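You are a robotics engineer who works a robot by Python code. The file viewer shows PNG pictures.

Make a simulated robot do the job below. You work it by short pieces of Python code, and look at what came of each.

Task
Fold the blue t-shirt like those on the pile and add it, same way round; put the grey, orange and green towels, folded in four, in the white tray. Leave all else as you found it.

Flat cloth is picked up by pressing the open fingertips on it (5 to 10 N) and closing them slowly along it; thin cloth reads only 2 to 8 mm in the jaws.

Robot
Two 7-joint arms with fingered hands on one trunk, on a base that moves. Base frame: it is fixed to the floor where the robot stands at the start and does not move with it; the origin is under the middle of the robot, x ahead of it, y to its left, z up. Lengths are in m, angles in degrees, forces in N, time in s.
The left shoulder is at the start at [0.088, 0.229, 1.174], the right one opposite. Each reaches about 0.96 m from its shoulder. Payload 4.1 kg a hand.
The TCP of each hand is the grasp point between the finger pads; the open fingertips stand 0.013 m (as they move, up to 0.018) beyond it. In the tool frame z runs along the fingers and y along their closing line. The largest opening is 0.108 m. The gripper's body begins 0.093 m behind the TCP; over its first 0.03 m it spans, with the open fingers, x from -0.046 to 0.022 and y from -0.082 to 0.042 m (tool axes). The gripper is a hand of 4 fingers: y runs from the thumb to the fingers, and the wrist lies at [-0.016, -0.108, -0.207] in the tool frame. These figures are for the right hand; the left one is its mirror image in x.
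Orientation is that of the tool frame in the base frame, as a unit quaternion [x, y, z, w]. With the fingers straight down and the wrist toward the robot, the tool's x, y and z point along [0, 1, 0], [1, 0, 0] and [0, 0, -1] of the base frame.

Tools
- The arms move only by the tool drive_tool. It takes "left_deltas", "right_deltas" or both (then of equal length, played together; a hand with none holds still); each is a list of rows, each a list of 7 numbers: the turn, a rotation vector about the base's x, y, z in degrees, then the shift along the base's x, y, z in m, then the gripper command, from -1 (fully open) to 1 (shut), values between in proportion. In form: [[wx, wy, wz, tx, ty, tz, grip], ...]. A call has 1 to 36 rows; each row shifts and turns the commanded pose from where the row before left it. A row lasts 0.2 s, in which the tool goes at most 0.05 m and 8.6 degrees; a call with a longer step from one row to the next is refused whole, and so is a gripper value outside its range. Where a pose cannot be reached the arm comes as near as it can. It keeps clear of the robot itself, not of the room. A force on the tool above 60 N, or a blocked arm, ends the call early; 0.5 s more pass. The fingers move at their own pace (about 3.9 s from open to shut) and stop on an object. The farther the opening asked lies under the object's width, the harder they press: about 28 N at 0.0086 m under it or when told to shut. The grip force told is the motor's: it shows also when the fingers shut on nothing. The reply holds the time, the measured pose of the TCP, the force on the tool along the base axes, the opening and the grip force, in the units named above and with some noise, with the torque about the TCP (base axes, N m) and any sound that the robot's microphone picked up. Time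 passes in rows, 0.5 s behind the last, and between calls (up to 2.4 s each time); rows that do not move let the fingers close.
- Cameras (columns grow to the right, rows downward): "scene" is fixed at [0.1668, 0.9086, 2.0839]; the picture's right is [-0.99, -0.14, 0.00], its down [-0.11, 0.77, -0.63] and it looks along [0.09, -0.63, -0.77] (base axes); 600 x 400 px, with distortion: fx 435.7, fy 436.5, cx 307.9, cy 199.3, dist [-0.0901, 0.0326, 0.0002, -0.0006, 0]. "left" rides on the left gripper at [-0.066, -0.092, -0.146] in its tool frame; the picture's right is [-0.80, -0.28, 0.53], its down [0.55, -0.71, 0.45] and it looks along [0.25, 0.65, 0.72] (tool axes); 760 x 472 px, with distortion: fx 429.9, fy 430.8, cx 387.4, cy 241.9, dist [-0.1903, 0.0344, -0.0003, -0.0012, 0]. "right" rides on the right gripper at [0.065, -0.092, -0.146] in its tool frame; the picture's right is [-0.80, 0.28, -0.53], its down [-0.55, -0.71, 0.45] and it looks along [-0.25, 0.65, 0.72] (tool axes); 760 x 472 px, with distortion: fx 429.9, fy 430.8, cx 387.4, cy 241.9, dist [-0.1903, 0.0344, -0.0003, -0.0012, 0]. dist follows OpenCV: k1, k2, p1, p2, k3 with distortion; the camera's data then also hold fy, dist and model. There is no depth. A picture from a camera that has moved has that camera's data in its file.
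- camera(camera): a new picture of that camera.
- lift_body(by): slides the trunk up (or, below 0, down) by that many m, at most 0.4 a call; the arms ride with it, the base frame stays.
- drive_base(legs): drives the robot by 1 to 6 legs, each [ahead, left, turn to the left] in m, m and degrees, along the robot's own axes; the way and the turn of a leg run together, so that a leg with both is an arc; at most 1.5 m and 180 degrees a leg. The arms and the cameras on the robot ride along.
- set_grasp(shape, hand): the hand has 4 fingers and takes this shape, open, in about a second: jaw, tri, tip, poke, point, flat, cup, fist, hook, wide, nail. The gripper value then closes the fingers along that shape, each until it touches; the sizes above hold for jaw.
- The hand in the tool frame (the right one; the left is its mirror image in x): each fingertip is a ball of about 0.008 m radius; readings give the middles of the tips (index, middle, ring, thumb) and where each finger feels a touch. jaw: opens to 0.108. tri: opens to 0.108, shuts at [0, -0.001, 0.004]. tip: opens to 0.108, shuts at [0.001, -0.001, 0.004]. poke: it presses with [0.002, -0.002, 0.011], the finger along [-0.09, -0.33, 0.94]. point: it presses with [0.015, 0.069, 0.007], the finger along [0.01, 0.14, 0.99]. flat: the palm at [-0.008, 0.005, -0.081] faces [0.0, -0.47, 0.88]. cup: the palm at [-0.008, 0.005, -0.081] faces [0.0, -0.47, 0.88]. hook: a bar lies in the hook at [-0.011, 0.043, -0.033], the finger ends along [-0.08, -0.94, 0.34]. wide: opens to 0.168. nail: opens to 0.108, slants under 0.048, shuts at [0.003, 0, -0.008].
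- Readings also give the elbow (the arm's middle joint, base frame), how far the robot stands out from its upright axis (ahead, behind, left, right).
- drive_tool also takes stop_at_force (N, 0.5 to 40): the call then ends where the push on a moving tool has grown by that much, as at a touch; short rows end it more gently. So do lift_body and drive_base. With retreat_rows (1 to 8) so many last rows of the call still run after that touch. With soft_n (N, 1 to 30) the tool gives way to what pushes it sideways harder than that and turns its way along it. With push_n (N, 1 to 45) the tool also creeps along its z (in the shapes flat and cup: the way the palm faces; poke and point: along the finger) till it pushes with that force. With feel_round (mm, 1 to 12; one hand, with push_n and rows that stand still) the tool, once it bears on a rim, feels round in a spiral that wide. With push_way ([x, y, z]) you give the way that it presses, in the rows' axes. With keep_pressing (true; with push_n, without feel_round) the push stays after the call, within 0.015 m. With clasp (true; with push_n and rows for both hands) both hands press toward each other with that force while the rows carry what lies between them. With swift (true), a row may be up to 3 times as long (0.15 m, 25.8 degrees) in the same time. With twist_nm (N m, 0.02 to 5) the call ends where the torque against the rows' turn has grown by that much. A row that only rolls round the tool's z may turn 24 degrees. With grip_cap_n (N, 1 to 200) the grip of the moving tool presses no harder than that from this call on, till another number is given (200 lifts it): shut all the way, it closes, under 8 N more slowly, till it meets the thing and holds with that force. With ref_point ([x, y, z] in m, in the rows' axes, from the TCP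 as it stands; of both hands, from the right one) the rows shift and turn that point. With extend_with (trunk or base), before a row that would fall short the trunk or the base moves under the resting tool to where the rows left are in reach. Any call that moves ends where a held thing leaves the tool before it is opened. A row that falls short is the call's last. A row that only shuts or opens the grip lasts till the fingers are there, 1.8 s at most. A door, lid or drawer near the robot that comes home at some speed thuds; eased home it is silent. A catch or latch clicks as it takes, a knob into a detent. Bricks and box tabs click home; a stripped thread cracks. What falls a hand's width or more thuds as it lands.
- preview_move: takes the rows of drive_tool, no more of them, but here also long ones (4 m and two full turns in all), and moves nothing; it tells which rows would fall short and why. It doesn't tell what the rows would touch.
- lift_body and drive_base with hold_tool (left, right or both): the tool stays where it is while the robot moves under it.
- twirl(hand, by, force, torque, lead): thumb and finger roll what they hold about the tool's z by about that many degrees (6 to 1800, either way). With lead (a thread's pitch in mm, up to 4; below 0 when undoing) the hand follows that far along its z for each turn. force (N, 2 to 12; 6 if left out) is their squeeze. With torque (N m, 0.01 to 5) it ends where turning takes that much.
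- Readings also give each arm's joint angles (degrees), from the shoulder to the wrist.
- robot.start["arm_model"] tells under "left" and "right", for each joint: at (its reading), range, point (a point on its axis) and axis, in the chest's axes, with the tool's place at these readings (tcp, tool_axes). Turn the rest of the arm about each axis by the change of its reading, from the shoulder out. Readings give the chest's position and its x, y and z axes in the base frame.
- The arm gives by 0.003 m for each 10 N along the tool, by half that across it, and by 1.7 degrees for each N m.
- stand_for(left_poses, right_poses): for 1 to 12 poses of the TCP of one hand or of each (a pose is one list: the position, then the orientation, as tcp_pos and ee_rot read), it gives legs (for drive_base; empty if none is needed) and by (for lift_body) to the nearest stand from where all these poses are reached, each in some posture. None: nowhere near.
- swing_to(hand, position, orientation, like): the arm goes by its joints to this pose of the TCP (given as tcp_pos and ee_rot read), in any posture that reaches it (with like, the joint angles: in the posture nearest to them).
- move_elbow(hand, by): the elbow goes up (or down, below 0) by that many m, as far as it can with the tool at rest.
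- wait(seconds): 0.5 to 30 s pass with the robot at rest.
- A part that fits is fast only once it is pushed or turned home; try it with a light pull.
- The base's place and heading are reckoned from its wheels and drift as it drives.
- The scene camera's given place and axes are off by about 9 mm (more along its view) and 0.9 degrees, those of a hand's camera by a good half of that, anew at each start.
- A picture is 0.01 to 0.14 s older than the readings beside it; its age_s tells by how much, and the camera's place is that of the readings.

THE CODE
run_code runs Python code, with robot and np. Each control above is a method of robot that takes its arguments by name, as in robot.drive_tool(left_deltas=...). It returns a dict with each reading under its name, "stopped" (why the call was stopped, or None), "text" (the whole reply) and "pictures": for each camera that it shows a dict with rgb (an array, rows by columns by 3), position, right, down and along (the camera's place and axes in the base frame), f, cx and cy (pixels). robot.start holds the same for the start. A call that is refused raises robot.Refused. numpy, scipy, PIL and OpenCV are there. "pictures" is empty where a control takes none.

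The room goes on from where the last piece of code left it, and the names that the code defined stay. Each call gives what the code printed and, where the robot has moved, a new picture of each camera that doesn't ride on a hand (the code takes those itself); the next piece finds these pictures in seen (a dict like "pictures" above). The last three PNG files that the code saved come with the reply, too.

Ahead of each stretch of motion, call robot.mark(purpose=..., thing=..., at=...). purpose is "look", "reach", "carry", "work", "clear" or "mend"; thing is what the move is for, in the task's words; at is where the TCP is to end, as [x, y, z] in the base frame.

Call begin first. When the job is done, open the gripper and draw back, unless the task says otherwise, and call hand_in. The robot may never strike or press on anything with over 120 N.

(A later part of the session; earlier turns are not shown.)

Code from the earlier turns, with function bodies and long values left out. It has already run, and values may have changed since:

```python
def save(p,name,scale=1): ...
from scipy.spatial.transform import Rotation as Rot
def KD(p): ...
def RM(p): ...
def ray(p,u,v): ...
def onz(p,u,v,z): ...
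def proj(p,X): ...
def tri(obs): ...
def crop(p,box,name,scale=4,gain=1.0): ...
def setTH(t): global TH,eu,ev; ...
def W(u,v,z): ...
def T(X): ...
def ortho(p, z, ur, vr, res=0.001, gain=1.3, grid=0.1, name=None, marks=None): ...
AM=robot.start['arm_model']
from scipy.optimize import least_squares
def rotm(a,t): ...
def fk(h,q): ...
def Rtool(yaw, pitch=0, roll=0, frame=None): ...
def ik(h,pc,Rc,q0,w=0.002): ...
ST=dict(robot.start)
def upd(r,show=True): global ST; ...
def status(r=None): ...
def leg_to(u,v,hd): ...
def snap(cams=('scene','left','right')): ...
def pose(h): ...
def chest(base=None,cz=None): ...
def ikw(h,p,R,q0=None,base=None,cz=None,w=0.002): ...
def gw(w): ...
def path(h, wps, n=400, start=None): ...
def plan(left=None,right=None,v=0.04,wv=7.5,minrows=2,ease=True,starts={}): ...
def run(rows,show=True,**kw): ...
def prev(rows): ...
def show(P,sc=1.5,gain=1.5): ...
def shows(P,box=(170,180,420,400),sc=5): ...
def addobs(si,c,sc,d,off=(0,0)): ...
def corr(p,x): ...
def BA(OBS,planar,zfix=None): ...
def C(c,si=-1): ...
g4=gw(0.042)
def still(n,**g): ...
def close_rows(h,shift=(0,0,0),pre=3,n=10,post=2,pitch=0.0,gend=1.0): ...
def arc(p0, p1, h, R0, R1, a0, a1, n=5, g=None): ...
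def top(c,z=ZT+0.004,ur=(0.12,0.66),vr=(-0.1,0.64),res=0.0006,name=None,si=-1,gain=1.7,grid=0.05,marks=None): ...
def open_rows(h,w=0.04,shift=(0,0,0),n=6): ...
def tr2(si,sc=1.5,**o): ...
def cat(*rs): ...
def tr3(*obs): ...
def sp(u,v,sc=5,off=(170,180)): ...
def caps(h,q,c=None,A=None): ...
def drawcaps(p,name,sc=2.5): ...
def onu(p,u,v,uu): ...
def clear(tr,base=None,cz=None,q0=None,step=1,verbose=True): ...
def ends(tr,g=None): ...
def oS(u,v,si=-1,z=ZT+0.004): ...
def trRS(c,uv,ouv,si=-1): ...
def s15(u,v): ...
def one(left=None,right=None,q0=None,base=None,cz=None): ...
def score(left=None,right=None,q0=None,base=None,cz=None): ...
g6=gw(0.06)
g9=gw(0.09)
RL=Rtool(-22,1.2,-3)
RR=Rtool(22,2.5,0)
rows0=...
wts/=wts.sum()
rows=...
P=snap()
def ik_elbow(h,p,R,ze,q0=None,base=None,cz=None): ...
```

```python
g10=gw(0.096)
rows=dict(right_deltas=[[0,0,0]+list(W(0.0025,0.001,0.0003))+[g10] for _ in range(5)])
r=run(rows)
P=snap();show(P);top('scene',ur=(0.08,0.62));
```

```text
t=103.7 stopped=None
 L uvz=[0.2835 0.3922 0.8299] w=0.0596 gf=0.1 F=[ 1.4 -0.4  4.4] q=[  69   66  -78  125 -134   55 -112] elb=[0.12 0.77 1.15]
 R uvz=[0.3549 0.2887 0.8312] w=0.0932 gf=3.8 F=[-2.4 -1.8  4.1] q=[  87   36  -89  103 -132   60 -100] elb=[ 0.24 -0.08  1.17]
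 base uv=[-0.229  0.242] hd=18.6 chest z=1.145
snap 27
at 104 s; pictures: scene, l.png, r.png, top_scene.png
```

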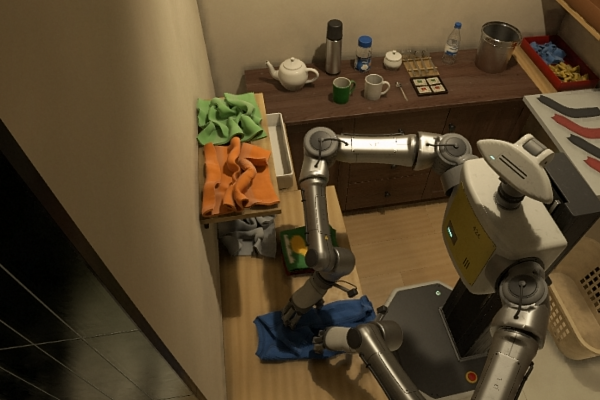

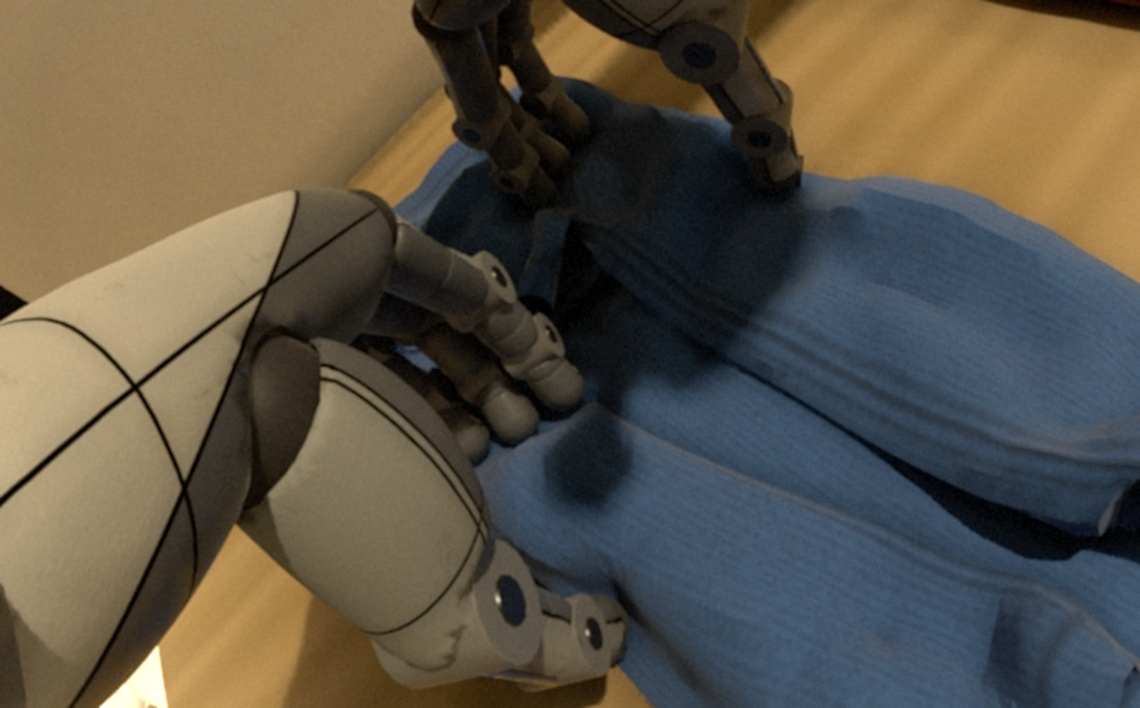

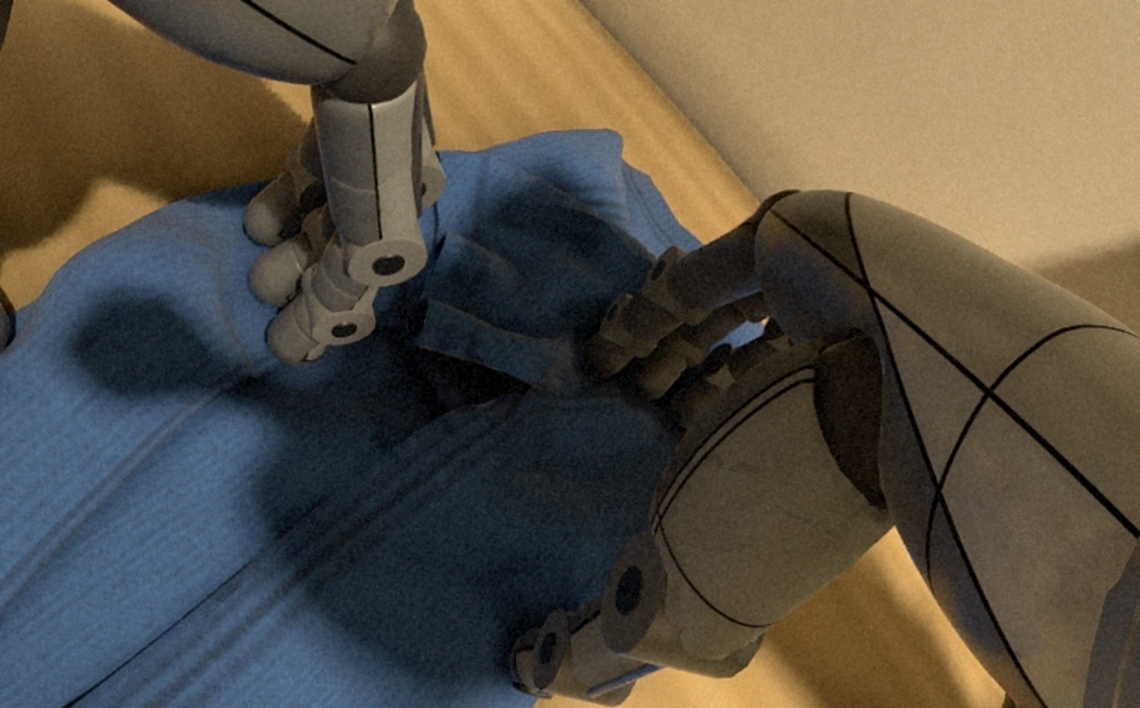

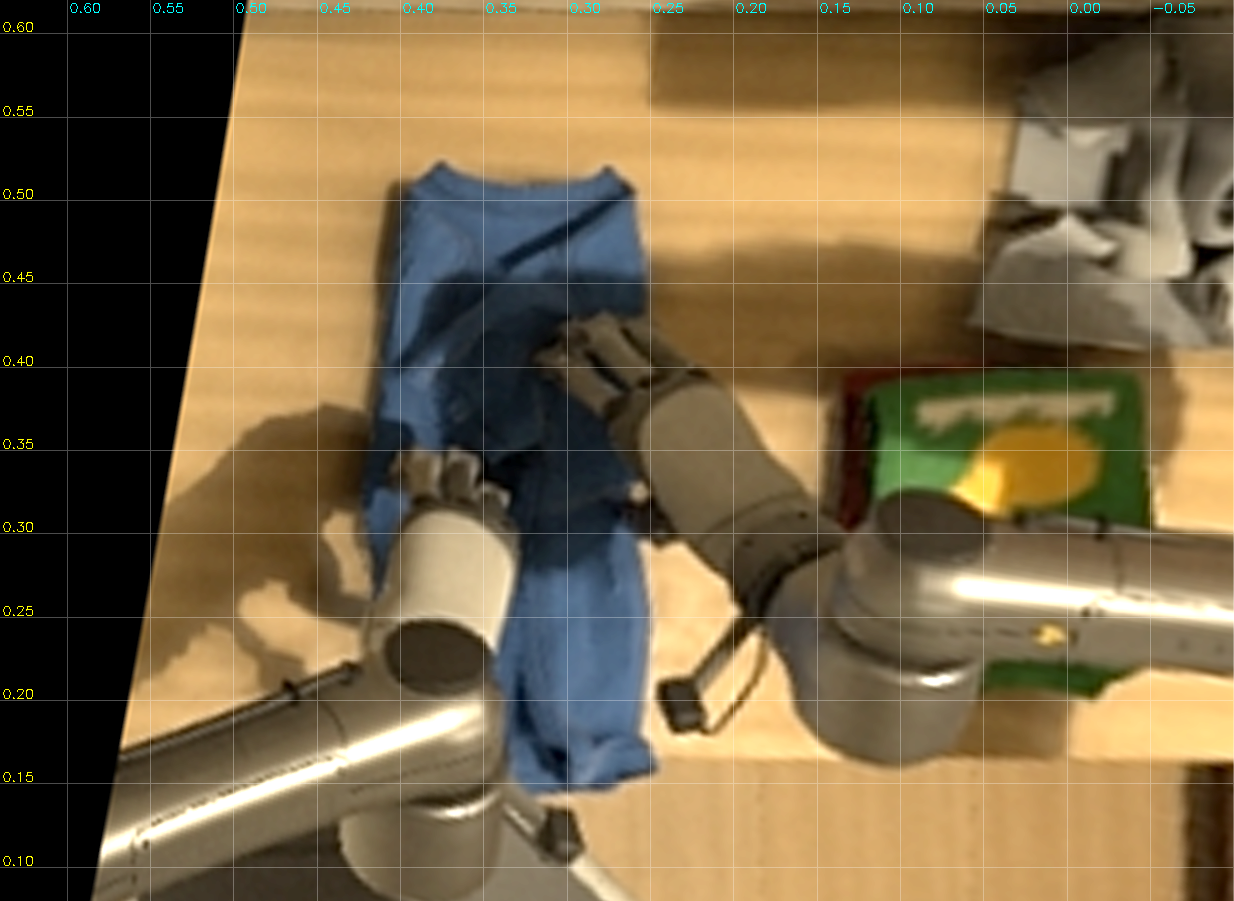

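```python
def flipwps(p0,p1,h,Y,R0,pend=60):
    fr=[(0.05,0.22,0.1),(0.2,0.64,0.3),(0.43,0.93,0.53),(0.69,0.90,0.77),(0.9,0.55,0.93),(1,0,1)]
    o=[]
    for t,k,a in fr:
        p=np.array(p0)+(np.array(p1)-p0)*np.array([t,t,t**2]);p[2]+=h*k*(1 if t<0.6 else 0.85)
        o.append((tuple(p),Rtool(Y[0]+(Y[1]-Y[0])*a,1+(pend-1)*a,R0*(1-a))))
    return o
for ze in(1.17,1.08):
    q=ik_elbow('right',*pose('right'),ze)
    rowsA,trA=plan(left=[((0.295,0.395,0.862),Rtool(-22,4,-6),g4),((0.43,0.392,0.872),Rtool(-20,6,-12),g4),((0.464,0.388,0.852),Rtool(-20,2,-12),g4),((0.465,0.388,0.834),Rtool(-20,1.2,-12),g4)],
      right=[((0.365,0.29,0.862),Rtool(20,8,0),g4),((0.425,0.28,0.866),Rtool(14,10,-2),g4),((0.453,0.276,0.85),Rtool(11,4,-2),g4),((0.456,0.276,0.834),Rtool(11,1.2,-2),g4)],v=0.022)
    qs=clear(trA,q0=dict(right=q))
    rowsB,trB=plan(left=flipwps((0.465,0.388,0.83),(0.20,0.398,0.862),0.115,(-20,-15),-12),right=flipwps((0.456,0.276,0.83),(0.205,0.272,0.862),0.112,(11,15),-2),v=0.025,wv=6,starts=ends(trA))
    clear(trB,q0=qs)
```

```text
n 14 short {} {('right', 'shelf'): (np.float64(0.007), 'fore', 13), ('right', 'towels'): (np.float64(0.025), 'fore', 12), 'arms': (np.float64(0.021), 'cam', 'cam', 13)} {'left': array([  71.,   55.,  -80.,   82.,  -98.,   35., -151.]), 'right': array([  86.,   31.,  -88.,   81., -125.,   59., -109.])}
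n 17 short {'left': (np.float64(0.007), np.float64(4.5), 16), 'right': (np.float64(0.019), np.float64(10.2), 16)} {('right', 'shelf'): (np.float64(0.007), 'fore', 0), ('right', 'towels'): (np.float64(0.025), 'fore', 0), 'arms': (np.float64(0.021), 'cam', 'cam', 0)} {'left': array([ -26.,   28.,   -9.,  137., -163.,    8., -171.]), 'right': array([ 121.,  -22., -132.,  125., -138.,  114.,    4.])}
n 14 short {} {('right', 'shelf'): (np.float64(0.027), 'fore', 12), ('right', 'towels'): (np.float64(0.048), 'fore', 11), 'arms': (np.float64(0.021), 'cam', 'cam', 13)} {'left': array([  71.,   55.,  -80.,   82.,  -98.,   35., -151.]), 'right': array([  74.,   30.,  -68.,   83., -135.,   70., -119.])}
n 17 short {'left': (np.float64(0.007), np.float64(4.5), 16), 'right': (np.float64(0.019), np.float64(10.2), 16)} {('right', 'shelf'): (np.float64(0.029), 'fore', 0), ('right', 'towels'): (np.float64(0.052), 'fore', 0), 'arms': (np.float64(0.021), 'cam', 'cam', 0)} {'left': array([ -26.,   28.,   -9.,  137., -163.,    8., -171.]), 'right': array([ 121.,  -22., -132.,  125., -138.,  114.,    4.])}
at 104 s; pictures: none, as the robot has not moved
```

```python
qlow=[70,30,-65,80,-130,65,-120]
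for base in((-0.33,0.30),(-0.38,0.30),(-0.36,0.24)):
  for cz in(1.145,1.22):
    st={'left':(W(0.465,0.388,0.83),Rtool(-20,1.2,-12),1),'right':(W(0.456,0.276,0.83),Rtool(11,1.2,-2),1)}
    rowsB,trB=plan(left=flipwps((0.465,0.388,0.83),(0.20,0.398,0.862),0.115,(-20,-15),-12,55),right=flipwps((0.456,0.276,0.83),(0.205,0.272,0.862),0.112,(11,15),-2,55),v=0.025,wv=6,starts=st)
    print(base,cz);qs=clear(trB,base=base,cz=cz,q0=dict(left=qlow,right=qlow))
    one(((0.15,0.385,0.83),(-15,45,0)),((0.15,0.28,0.83),(15,45,0)),q0=qs,base=base,cz=cz)
```

```text
(-0.33, 0.3) 1.145
n 17 short {'left': (np.float64(0.009), np.float64(7.1), 16), 'right': (np.float64(0.003), np.float64(1.6), 16)} {('right', 'shelf'): (np.float64(0.054), 'fore', 0), 'arms': (np.float64(0.021), 'cam', 'cam', 0)} {'left': array([  -6.,   22.,  -12.,  128., -163.,   25., -171.]), 'right': array([ 112.,  -10., -146.,  123., -158.,  114.,    0.])}
n 1 short {'left': (np.float64(0.011), np.float64(8.2), 0)} {'arms': (np.float64(0.059), 'cam', 'cam', 0)} {'left': array([ -10.,   22.,  -14.,  134., -163.,   36., -171.]), 'right': array([ 110.,  -13., -142.,  127., -155.,  113.,   -1.])}
(-0.33, 0.3) 1.22
n 17 short {'left': (np.float64(0.01), np.float64(8.5), 16), 'right': (np.float64(0.007), np.float64(4.1), 16)} {('right', 'shelf'): (np.float64(0.052), 'fore', 1), 'arms': (np.float64(0.014), 'cam', 'cam', 0)} {'left': array([  -8.,   24.,  -16.,  117., -163.,   10., -171.]), 'right': array([ 100.,   -9., -146.,  114., -163.,  114.,   -8.])}
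n 1 short {'left': (np.float64(0.012), np.float64(9.8), 0)} {} {'left': array([ -13.,   24.,  -18.,  122., -163.,   21., -171.]), 'right': array([  98.,  -13., -146.,  117., -161.,  114.,   -6.])}
(-0.38, 0.3) 1.145
n 17 short {'left': (np.float64(0.01), np.float64(5.3), 0), 'right': (np.float64(0.003), np.float64(2.0), 16)} {('right', 'shelf'): (np.float64(0.055), 'wrist', 2), 'arms': (np.float64(0.005), 'cam', 'cam', 0)} {'left': array([   1.,   22.,  -12.,  121., -163.,   24., -171.]), 'right': array([ 111.,   -5., -146.,  117., -163.,  109.,   -5.])}
n 1 short {'left': (np.float64(0.009), np.float64(7.3), 0)} {'arms': (np.float64(0.054), 'cam', 'cam', 0)} {'left': array([  -3.,   21.,  -13.,  127., -163.,   36., -171.]), 'right': array([ 110.,   -6., -143.,  123., -162.,  106.,   -5.])}
(-0.38, 0.3) 1.22
n 17 short {'left': (np.float64(0.014), np.float64(7.3), 0), 'right': (np.float64(0.009), np.float64(5.6), 16)} {('right', 'shelf'): (np.float64(0.055), 'wrist', 2), 'arms': (np.float64(-0.001), 'cam', 'cam', 0)} {'left': array([  -2.,   23.,  -16.,  110., -163.,   11., -171.]), 'right': array([ 101.,   -7., -146.,  108., -163.,  108.,   -9.])}
n 1 short {'left': (np.float64(0.01), np.float64(8.6), 0), 'right': (np.float64(0.003), np.float64(1.7), 0)} {'arms': (np.float64(0.05), 'cam', 'cam', 0)} {'left': array([  -6.,   23.,  -17.,  116., -163.,   22., -171.]), 'right': array([ 100.,   -9., -146.,  113., -163.,  106.,   -8.])}
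(-0.36, 0.24) 1.145
n 17 short {'left': (np.float64(0.009), np.float64(5.4), 0)} {('right', 'shelf'): (np.float64(0.056), 'wrist', 2), 'arms': (np.float64(0.002), 'cam', 'cam', 0)} {'left': array([  -5.,   25.,   -7.,  125., -163.,   22., -171.]), 'right': array([ 111.,   -6., -138.,  115., -163.,  109.,  -12.])}
n 1 short {'left': (np.float64(0.003), np.float64(2.4), 0)} {'arms': (np.float64(0.033), 'cam', 'cam', 0)} {'left': array([ -10.,   25.,   -9.,  131., -163.,   34., -171.]), 'right': array([ 111.,   -7., -133.,  120., -158.,  106.,  -14.])}
(-0.36, 0.24) 1.22
n 17 short {'left': (np.float64(0.012), np.float64(7.3), 0)} {('right', 'shelf'): (np.float64(0.056), 'fore', 2), 'arms': (np.float64(-0.004), 'cam', 'cam', 0)} {'left': array([  -7.,   26.,  -12.,  114., -163.,    9., -171.]), 'right': array([ 101.,  -13., -146.,  105., -163.,  109.,   -9.])}
n 1 short {'left': (np.float64(0.005), np.float64(4.2), 0)} {'arms': (np.float64(0.04), 'cam', 'cam', 0)} {'left': array([ -12.,   27.,  -13.,  120., -163.,   19., -171.]), 'right': array([ 101.,  -14., -141.,  109., -160.,  106.,  -11.])}
at 104 s; pictures: none, as the robot has not moved
```

```python
def maxpitch(h,p,yaw,base,cz,roll=0,q0=qlow):
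    q=np.array(q0,float);last=None
    for pt in range(0,91,6):
        q2,e,er,pts=ikw(h,W(*p),Rtool(yaw,pt,roll),q,base,cz)
        if e>0.002 or er>1: break
        q=q2;last=(pt,q.round(0).astype(int).tolist(),T(pts[3]).round(2).tolist())
    return last
for base in((-0.229,0.242,1),(-0.33,0.33)):
  for cz in(1.145,1.03,0.93):
    for yaw in(15,35):
      print(base,cz,yaw,'L',maxpitch('left',(0.2,0.398,0.862),-yaw,base,cz),'\n                  R',maxpitch('right',(0.2,0.272,0.862),yaw,base,cz))
```

```text
(-0.229, 0.242, 1) 1.145 15 L (6, [27, 50, -27, 143, -144, 93, -132], [0.01, 0.75, 0.94]) 
                  R (48, [120, -22, -131, 128, -139, 114, 4], [0.11, 0.3, 1.22])
(-0.229, 0.242, 1) 1.145 35 L (90, [-14, 38, -21, 110, -163, -46, -165], [-0.23, 0.71, 0.84]) 
                  R (18, [68, 40, -76, 140, -160, 81, -100], [0.2, -0.14, 1.07])
(-0.229, 0.242, 1) 1.03 15 L (0, [78, 71, -61, 140, -114, 78, -106], [0.09, 0.77, 1.1]) 
                  R (54, [138, -17, -123, 137, -132, 114, 8], [0.06, 0.31, 1.2])
(-0.229, 0.242, 1) 1.03 35 L (12, [61, 81, -50, 143, -118, 56, -129], [0.02, 0.82, 1.07]) 
                  R (18, [77, 43, -60, 142, -139, 86, -103], [0.22, -0.14, 1.03])
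(-0.229, 0.242, 1) 0.93 15 L (12, [66, 64, -25, 143, -110, 98, -113], [0.11, 0.77, 0.94]) 
                  R (36, [165, 11, -118, 143, -131, 68, -9], [-0.04, 0.19, 1.3])
(-0.229, 0.242, 1) 0.93 35 L (24, [39, 61, 0, 143, -109, 80, -145], [0.04, 0.79, 0.83]) 
                  R (24, [86, 46, -51, 142, -129, 88, -102], [0.21, -0.14, 1.0])
(-0.33, 0.33) 1.145 15 L (36, [119, -1, -146, 132, -163, 95, 0], [0.08, 0.39, 1.28]) 
                  R (48, [112, -4, -146, 129, -163, 112, -2], [0.09, 0.28, 1.23])
(-0.33, 0.33) 1.145 35 L (90, [1, 27, -27, 100, -163, -39, -170], [-0.22, 0.73, 0.8]) 
                  R (90, [2, 26, -27, 100, -163, -38, -171], [-0.22, -0.07, 0.8])
(-0.33, 0.33) 1.03 15 L (54, [126, 0, -145, 140, -161, 114, 3], [0.06, 0.38, 1.21]) 
                  R (54, [125, 4, -141, 139, -163, 114, -3], [0.07, 0.26, 1.21])
(-0.33, 0.33) 1.03 35 L (90, [2, 28, -19, 118, -163, -19, -166], [-0.22, 0.74, 0.69]) 
                  R (90, [3, 26, -20, 118, -163, -18, -168], [-0.21, -0.07, 0.68])
(-0.33, 0.33) 0.93 15 L (36, [79, 58, -53, 143, -148, 89, -98], [0.06, 0.8, 0.98]) 
                  R (36, [80, 56, -55, 142, -148, 91, -97], [0.07, -0.13, 0.98])
(-0.33, 0.33) 0.93 35 L (90, [8, 27, -12, 130, -163, 0, -161], [-0.18, 0.73, 0.59]) 
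                  R (90, [9, 25, -13, 129, -163, 0, -163], [-0.17, -0.06, 0.59])
at 104 s; pictures: none, as the robot has not moved
```

```python
for base in((-0.33,0.33),(-0.35,0.36)):
  for ye,pe in((32,50),(36,55)):
    # follow the base move with the tools at rest
    qs={h:np.array(ST[h+'_joint angles'],float) for h in('left','right')}
    for t in np.linspace(0.2,1,5):
        b=(-0.229+(base[0]+0.229)*t,0.242+(base[1]-0.242)*t,1-t)
        for h in qs: qs[h]=ikw(h,pose(h)[0]+[0,0,0.035],pose(h)[1],qs[h],b)[0]
    rowsA,trA=plan(left=[((0.295,0.395,0.865),Rtool(-22,4,-6),g4),((0.43,0.392,0.872),Rtool(-20,6,-12),g4),((0.464,0.388,0.852),Rtool(-20,2,-12),g4),((0.465,0.388,0.834),Rtool(-20,1.2,-12),g4)],
      right=[((0.365,0.29,0.865),Rtool(20,8,0),g4),((0.425,0.28,0.866),Rtool(14,10,0),g4),((0.453,0.276,0.85),Rtool(13,4,0),g4),((0.456,0.276,0.834),Rtool(13,1.2,0),g4)],v=0.022)
    print(base,ye,pe);qs=clear(trA,base=base,q0=qs)
    rowsB,trB=plan(left=flipwps((0.465,0.388,0.83),(0.20,0.398,0.862),0.115,(-20,-ye),-12,pe),right=flipwps((0.456,0.276,0.83),(0.205,0.272,0.862),0.112,(13,ye),0,pe),v=0.025,wv=6,starts=ends(trA))
    qs=clear(trB,base=base,q0=qs)
```

```text
(-0.33, 0.33) 32 50
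n 14 short {} {('right', 'shelf'): (np.float64(0.036), 'fore', 12), ('right', 'towels'): (np.float64(0.057), 'fore', 11), 'arms': (np.float64(0.03), 'cam', 'cam', 13)} {'left': array([  72.,   34.,  -71.,   52.,  -93.,   41., -168.]), 'right': array([  82.,   34.,  -86.,   59., -109.,   44., -139.])}
n 17 short {} {('right', 'shelf'): (np.float64(0.038), 'fore', 0), 'arms': (np.float64(0.03), 'cam', 'cam', 0)} {'left': array([   5.,   35.,  -22.,  127., -163.,   27., -161.]), 'right': array([   6.,   33.,  -22.,  126., -163.,   28., -163.])}
(-0.33, 0.33) 36 55
n 14 short {} {('right', 'shelf'): (np.float64(0.036), 'fore', 12), ('right', 'towels'): (np.float64(0.057), 'fore', 11), 'arms': (np.float64(0.03), 'cam', 'cam', 13)} {'left': array([  72.,   34.,  -71.,   52.,  -93.,   41., -168.]), 'right': array([  82.,   34.,  -86.,   59., -109.,   44., -139.])}
n 17 short {} {('right', 'shelf'): (np.float64(0.038), 'fore', 0), 'arms': (np.float64(0.03), 'cam', 'cam', 0)} {'left': array([   6.,   39.,  -25.,  124., -163.,   16., -158.]), 'right': array([   7.,   37.,  -25.,  123., -163.,   17., -160.])}
(-0.35, 0.36) 32 50
n 14 short {} {('right', 'shelf'): (np.float64(0.043), 'fore', 11), 'arms': (np.float64(0.029), 'cam', 'cam', 13)} {'left': array([  74.,   28.,  -72.,   43.,  -90.,   41., -171.]), 'right': array([  81.,   35.,  -85.,   55., -104.,   42., -147.])}
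n 17 short {} {('right', 'shelf'): (np.float64(0.044), 'fore', 2), 'arms': (np.float64(0.029), 'cam', 'cam', 0)} {'left': array([   8.,   29.,  -23.,  124., -163.,   29., -165.]), 'right': array([   9.,   40.,  -23.,  124., -163.,   25., -156.])}
(-0.35, 0.36) 36 55
n 14 short {} {('right', 'shelf'): (np.float64(0.043), 'fore', 11), 'arms': (np.float64(0.029), 'cam', 'cam', 13)} {'left': array([  74.,   28.,  -72.,   43.,  -90.,   41., -171.]), 'right': array([  81.,   35.,  -85.,   55., -104.,   42., -147.])}
n 17 short {} {('right', 'shelf'): (np.float64(0.044), 'fore', 2), 'arms': (np.float64(0.029), 'cam', 'cam', 0)} {'left': array([   9.,   34.,  -26.,  121., -163.,   18., -161.]), 'right': array([   9.,   43.,  -25.,  120., -163.,   13., -154.])}
at 104 s; pictures: none, as the robot has not moved
```

```python
robot.mark(purpose='reach',thing='blue t-shirt',at=W(0.465,0.388,0.85).tolist())
rows,tr=plan(left=[((0.285,0.393,0.85),Rtool(-22,2,-4),g6),((0.31,0.395,0.872),Rtool(-22,4,-6),g4)],right=[((0.356,0.289,0.85),Rtool(22,4,0),g10),((0.375,0.288,0.87),Rtool(20,8,0),g4)],v=0.02)
r=run(rows,show=False)
r=upd(robot.drive_base(legs=[leg_to(-0.33,0.33,17.6)],hold_tool='both'))
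rowsA,trA=plan(left=[((0.43,0.392,0.874),Rtool(-19,6,-11),g4),((0.463,0.388,0.856),Rtool(-19,2,-11),g4)],
      right=[((0.425,0.28,0.868),Rtool(14,10,0),g4),((0.453,0.276,0.854),Rtool(13,4,0),g4)],v=0.03)
clear(trA);r=prev(rowsA)
if 'every row' in r['text']:
    r=run(rowsA)
    P=snap();show(P);top('scene',ur=(0.08,0.62))
```

```text
t=109.2 stopped=None
 L uvz=[0.3093 0.3987 0.8696] w=0.0427 gf=0.2 F=[-0.7  0.  -2. ] q=[  76   53  -77  101 -122   50 -124] elb=[0.09 0.78 1.15]
 R uvz=[0.376  0.2921 0.8688] w=0.0421 gf=0.0 F=[-1.3  1.5  0.3] q=[  88   45  -90   90 -125   44 -116] elb=[ 0.12 -0.05  1.2 ]
 base uv=[-0.332  0.334] hd=17.3 chest z=1.145
n 8 short {} {('right', 'shelf'): (np.float64(0.031), 'fore', 7), ('right', 'towels'): (np.float64(0.051), 'fore', 7), 'arms': (np.float64(0.03), 'cam', 'cam', 7)} {'left': array([  74.,   37.,  -72.,   58.,  -97.,   42., -160.]), 'right': array([  85.,   37.,  -89.,   67., -112.,   43., -132.])}
7 rows; every row is in reach
left fingertips at the last pose, as now bent (base frame): [[0.352, 0.5, 0.855], [0.353, 0.519, 0.851], [0.354, 0.536, 0.852], [0.295, 0.512, 0.852]]
right fingertips at the last pose, as now bent (base frame): [[0.369, 0.422, 0.851], [0.378, 0.406, 0.852], [0.387, 0.392, 0.856], [0.325, 0.384, 0.849]]
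t=111.1 stopped=None
 L uvz=[0.4634 0.3876 0.8557] w=0.0427 gf=0.1 F=[-1.  -0.5 -1.3] q=[  75   38  -74   59  -97   41 -158] elb=[0.12 0.69 1.11]
 R uvz=[0.4529 0.2759 0.8543] w=0.0421 gf=0.1 F=[ 0.3  1.1 -0.3] q=[  86   38  -90   68 -112   42 -130] elb=[ 0.13 -0.01  1.17]
 base uv=[-0.332  0.334] hd=17.3 chest z=1.145
snap 28
at 111 s; pictures: scene, l.png, r.png, top_scene.png
```

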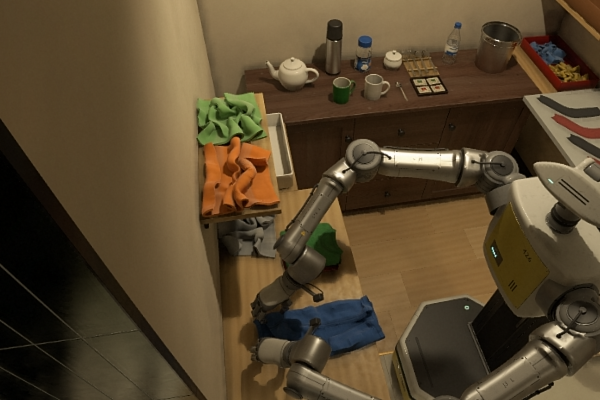

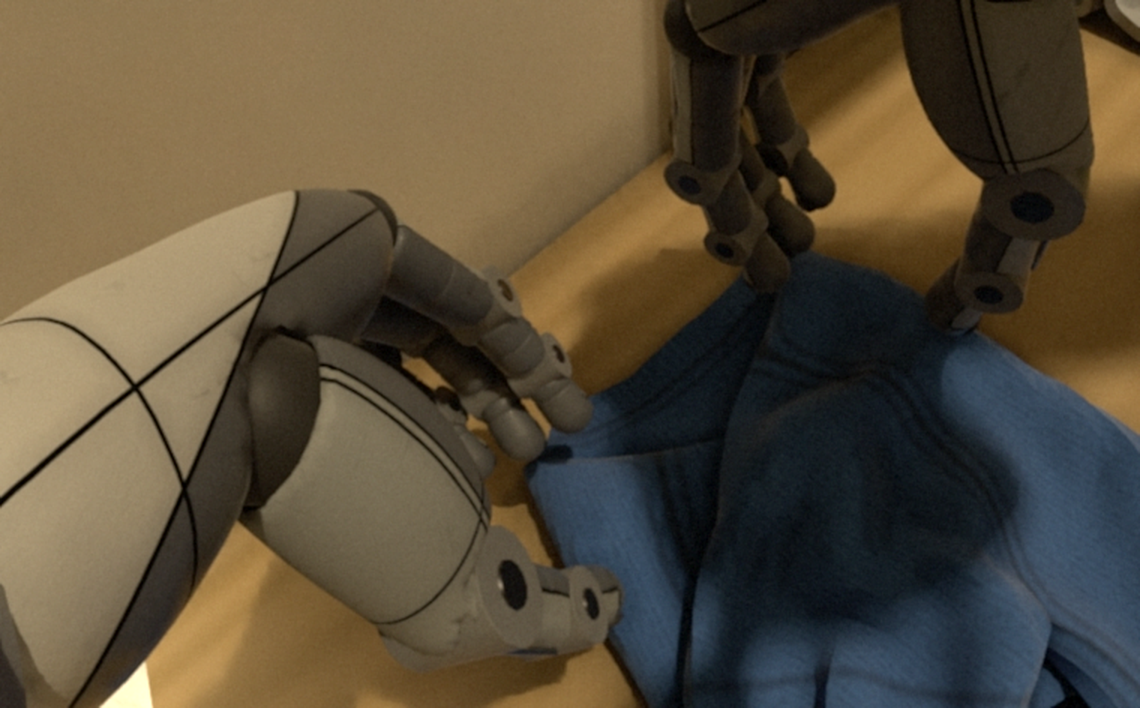

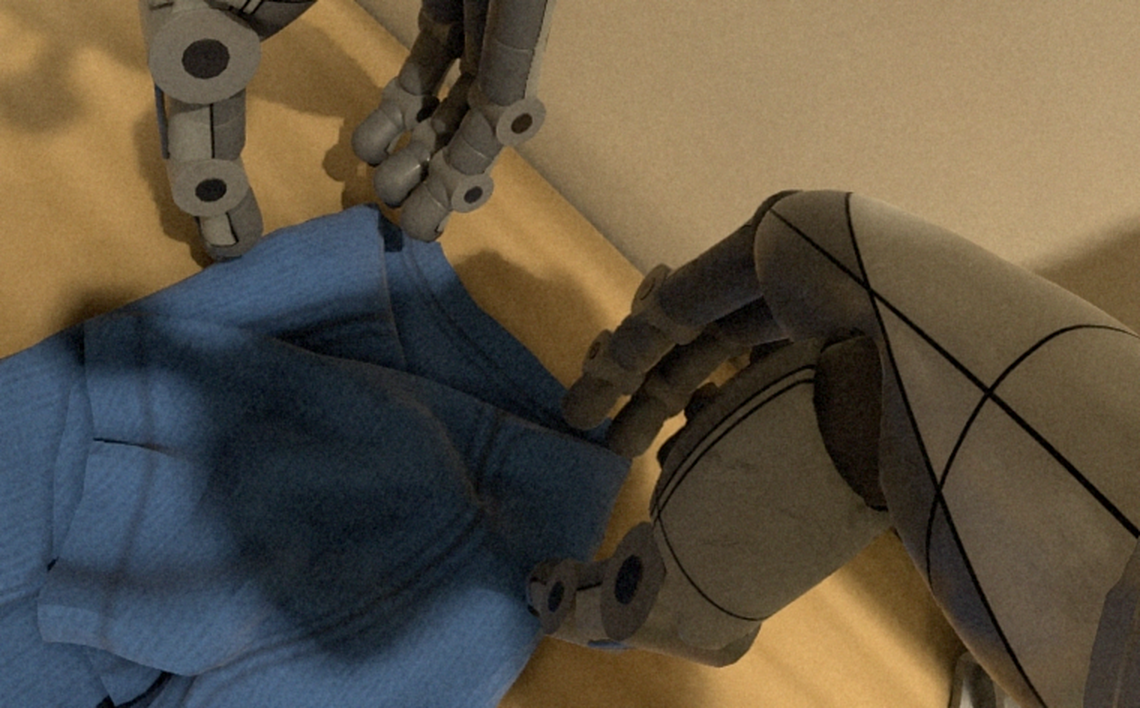

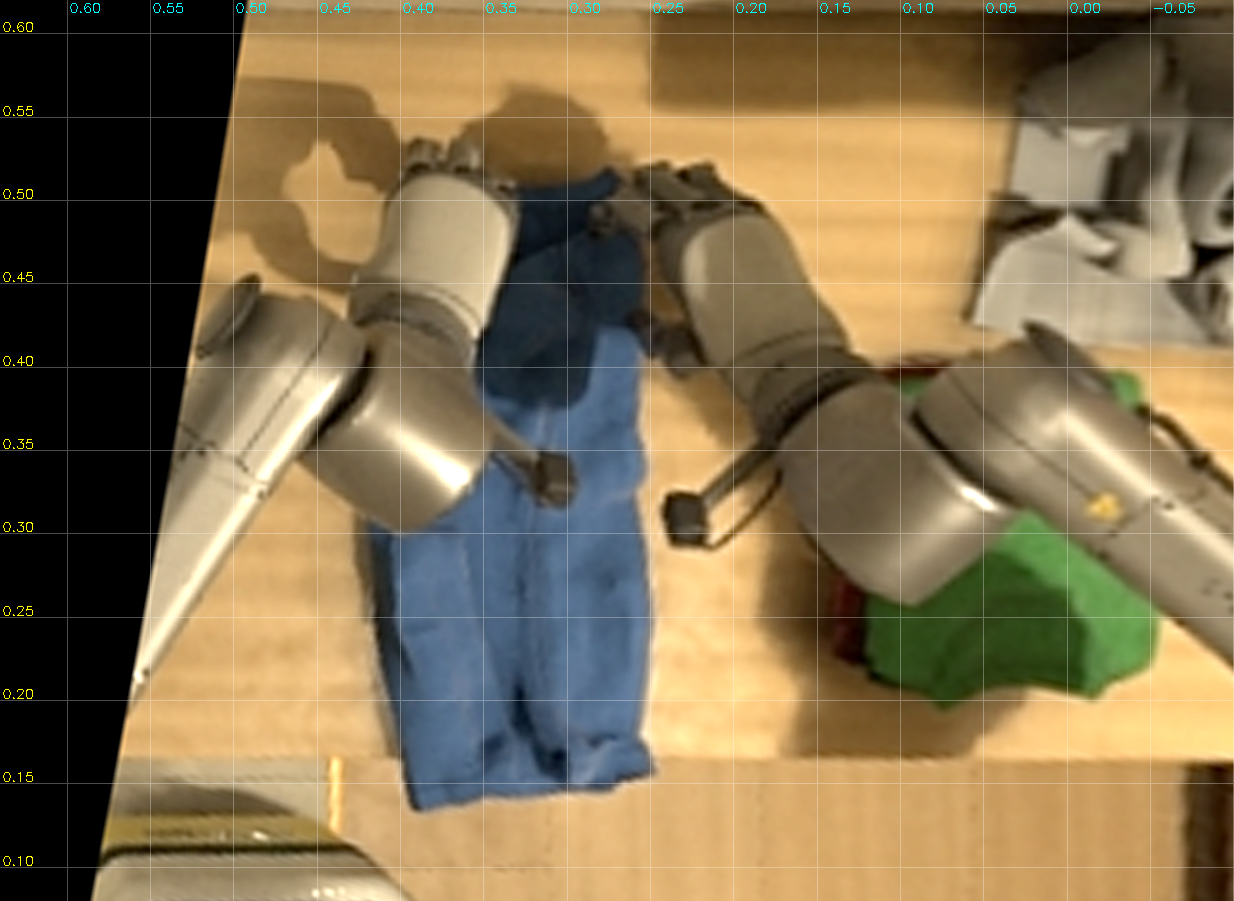

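```python
def tips(h):
    p,R=pose(h);return [T(p+R@np.array(t)) for t in ST[h+'_fingertips']]
mk=tips('left')+tips('right');print(np.round(mk,3))
top('left',z=0.826,ur=(0.33,0.62),vr=(0.2,0.46),res=0.0003,gain=2.2,marks=mk)
top('right',z=0.826,ur=(0.33,0.62),vr=(0.2,0.46),res=0.0003,gain=2.2,marks=mk)
tr2(-1,L=(531,468),R=(377,205));tr2(-1,L=(800,255),R=(628,462));tr2(-1,L=(722,440),R=(405,370))
```

```text
[[0.487 0.369 0.854]
 [0.494 0.387 0.851]
 [0.499 0.403 0.852]
 [0.436 0.399 0.851]
 [0.479 0.29  0.851]
 [0.482 0.272 0.853]
 [0.487 0.256 0.856]
 [0.424 0.267 0.85 ]]
[0.5053 0.3933 0.823 ] [0.0001, 0.0001]
[0.5012 0.2596 0.8187] [0.0015, 0.0015]
[0.4609 0.3395 0.8231] [0.0005, 0.0005]
at 111 s; pictures: top_left.png, top_right.png
```

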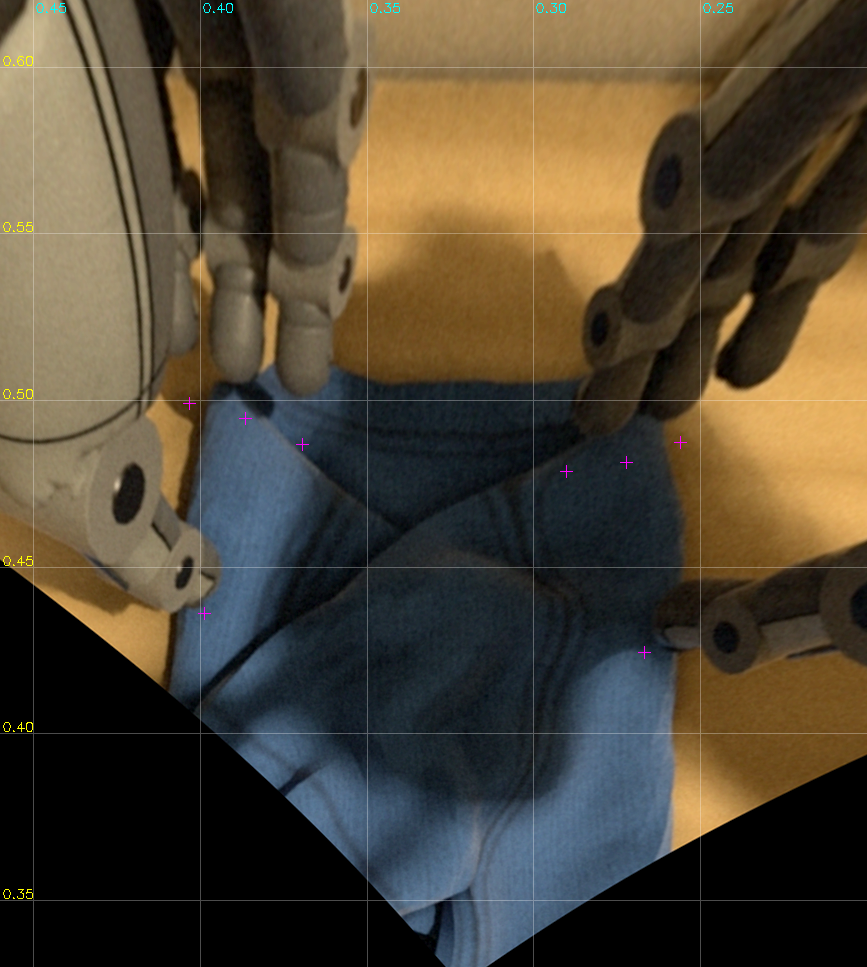

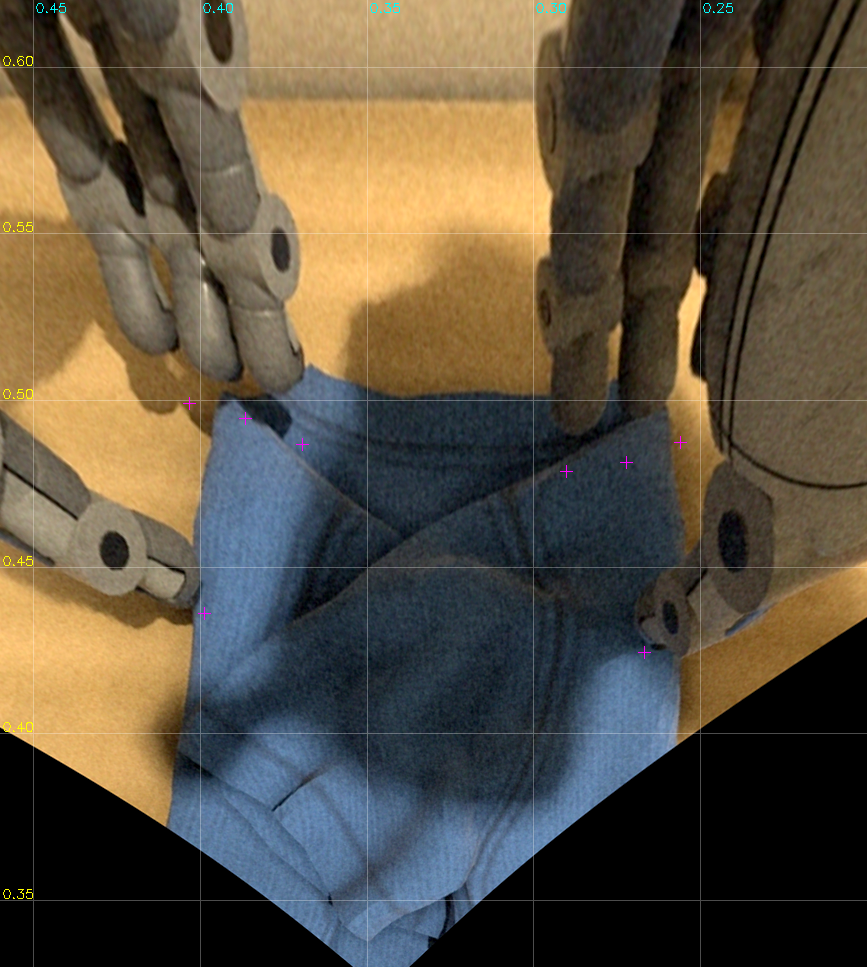

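```python
robot.mark(purpose='work',thing='blue t-shirt',at=W(0.20,0.398,0.862).tolist())
rows,tr=plan(left=[((0.452,0.384,0.834),Rtool(-19,1.2,-10),g4)],right=[((0.453,0.278,0.833),Rtool(13,1.2,0),g4)],v=0.01)
r=run(rows,show=False)
r=run(dict(left_deltas=close_rows('left',(-0.013,0.003,0),pre=3,post=2),right_deltas=close_rows('right',(-0.013,-0.002,0),pre=3,post=2)),push_n=7,grip_cap_n=13)
print(ST['left_fingertips'],ST['right_fingertips'])
P=snap();show(P);top('scene',ur=(0.08,0.62));
```

```text
t=116.7 stopped=None
 L uvz=[0.4397 0.3855 0.8294] w=0.0155 gf=12.7 F=[ 1.8 -0.4  8.1] q=[  74   39  -76   64 -102   40 -152] elb=[0.12 0.7  1.1 ]
 R uvz=[0.4411 0.277  0.8294] w=0.0121 gf=13.2 F=[2.8 2.6 6.7] q=[  85   36  -91   67 -111   43 -131] elb=[ 0.13 -0.    1.16]
 base uv=[-0.332  0.334] hd=17.3 chest z=1.145
[[-0.0087, 0.011, 0.0036], [0.009, 0.0149, 0.0029], [0.027, 0.0094, 0.0002], [-0.0021, -0.0055, -0.0003]] [[0.0086, 0.0107, 0.0037], [-0.0102, 0.0139, 0.0047], [-0.0274, 0.0081, 0.0016], [0.0016, -0.0068, 0.0013]]
snap 29
at 117 s; pictures: scene, l.png, r.png, top_scene.png
```

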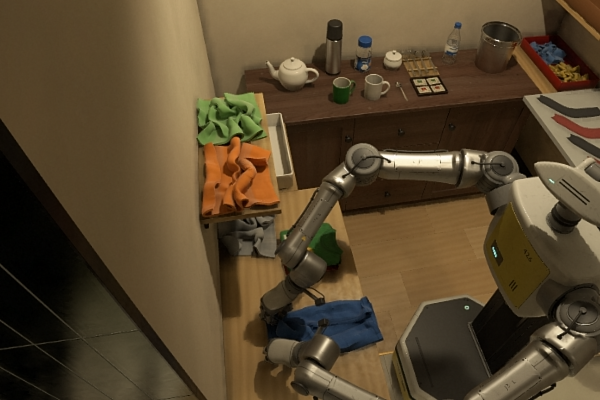

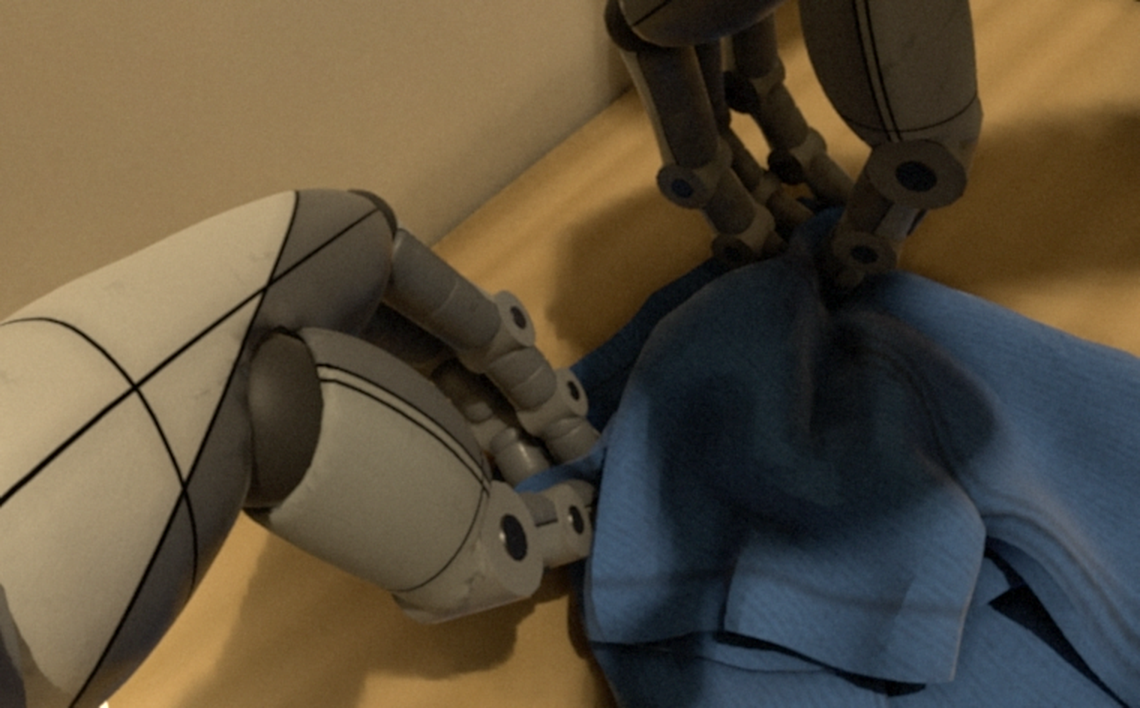

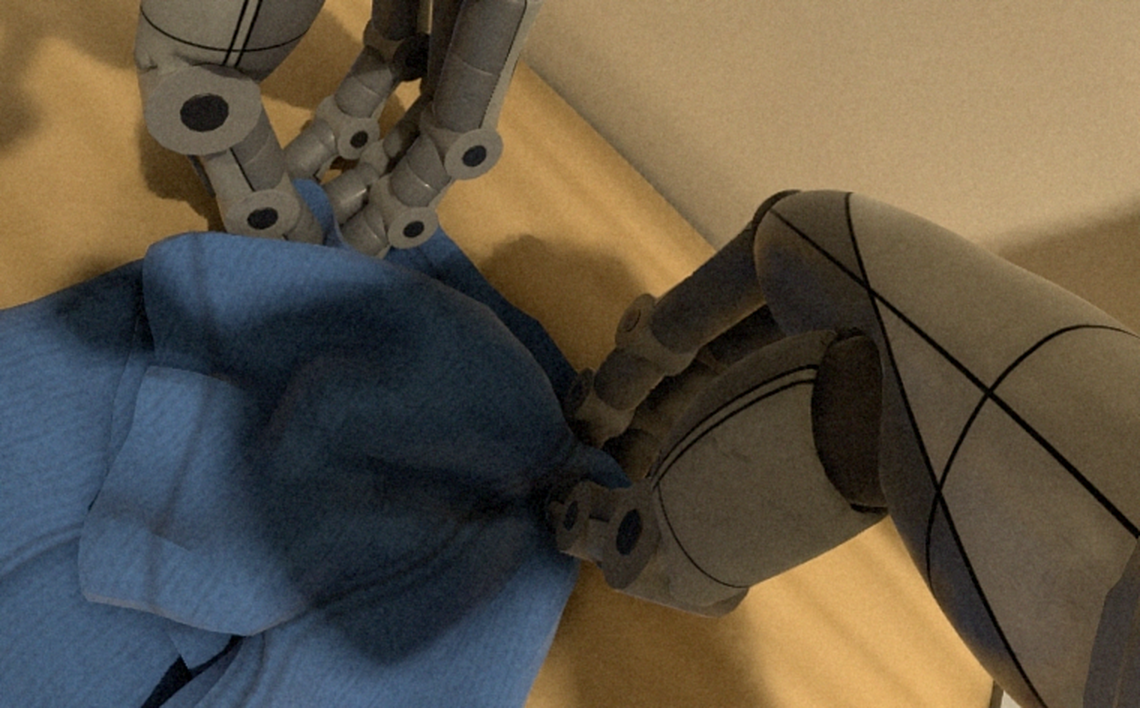

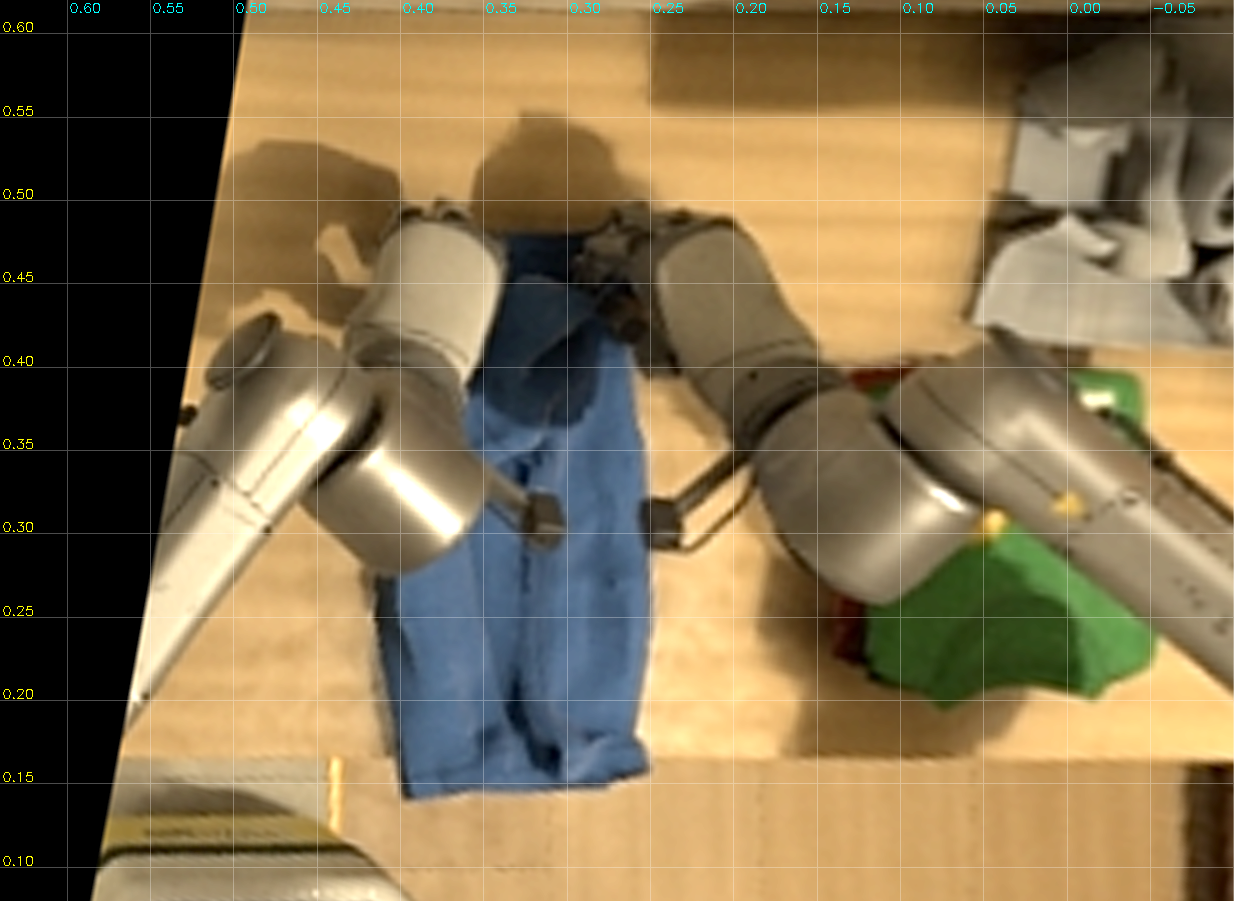

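```python
wl=flipwps((0.4397,0.3855,0.83),(0.215,0.392,0.866),0.098,(-19,-35),-10,53);wr=flipwps((0.4411,0.277,0.83),(0.218,0.272,0.866),0.098,(13,35),0,53)
rows,tr=plan(left=wl,right=wr,v=0.022,wv=5.5)
clear(tr);r=prev(rows)
n=len(rows['left_deltas']);k=11
if 'every row' in r['text']:
    r=run({h:v[:k] for h,v in rows.items()});rest={h:v[k:] for h,v in rows.items()}
    P=snap();show(P);shows(P)
```

```text
n 17 short {} {('right', 'shelf'): (np.float64(0.045), 'fore', 1), 'arms': (np.float64(0.019), 'cam', 'cam', 0)} {'left': array([   8.,   37.,  -24.,  124., -163.,   21., -159.]), 'right': array([   8.,   38.,  -25.,  124., -163.,   21., -158.])}
16 rows; every row is in reach
left fingertips at the last pose, as now bent (base frame): [[0.091, 0.428, 0.868], [0.098, 0.445, 0.872], [0.099, 0.463, 0.869], [0.081, 0.438, 0.856]]
right fingertips at the last pose, as now bent (base frame): [[0.122, 0.337, 0.868], [0.14, 0.328, 0.87], [0.149, 0.313, 0.867], [0.121, 0.323, 0.855]]
t=120.2 stopped=None
 L uvz=[0.2741 0.3911 0.9155] w=0.0076 gf=12.9 F=[-1.7  0.4 -2.4] q=[  34   50  -37  125 -164   42 -132] elb=[-0.04  0.83  0.96]
 R uvz=[0.2761 0.2735 0.9162] w=0.0022 gf=13.0 F=[0.  0.1 0.9] q=[  31   46  -33  125 -164   45 -138] elb=[-0.05 -0.15  0.93]
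 base uv=[-0.332  0.334] hd=17.3 chest z=1.145
snap 30
at 120 s; pictures: scene, l.png, r.png, s.png
```

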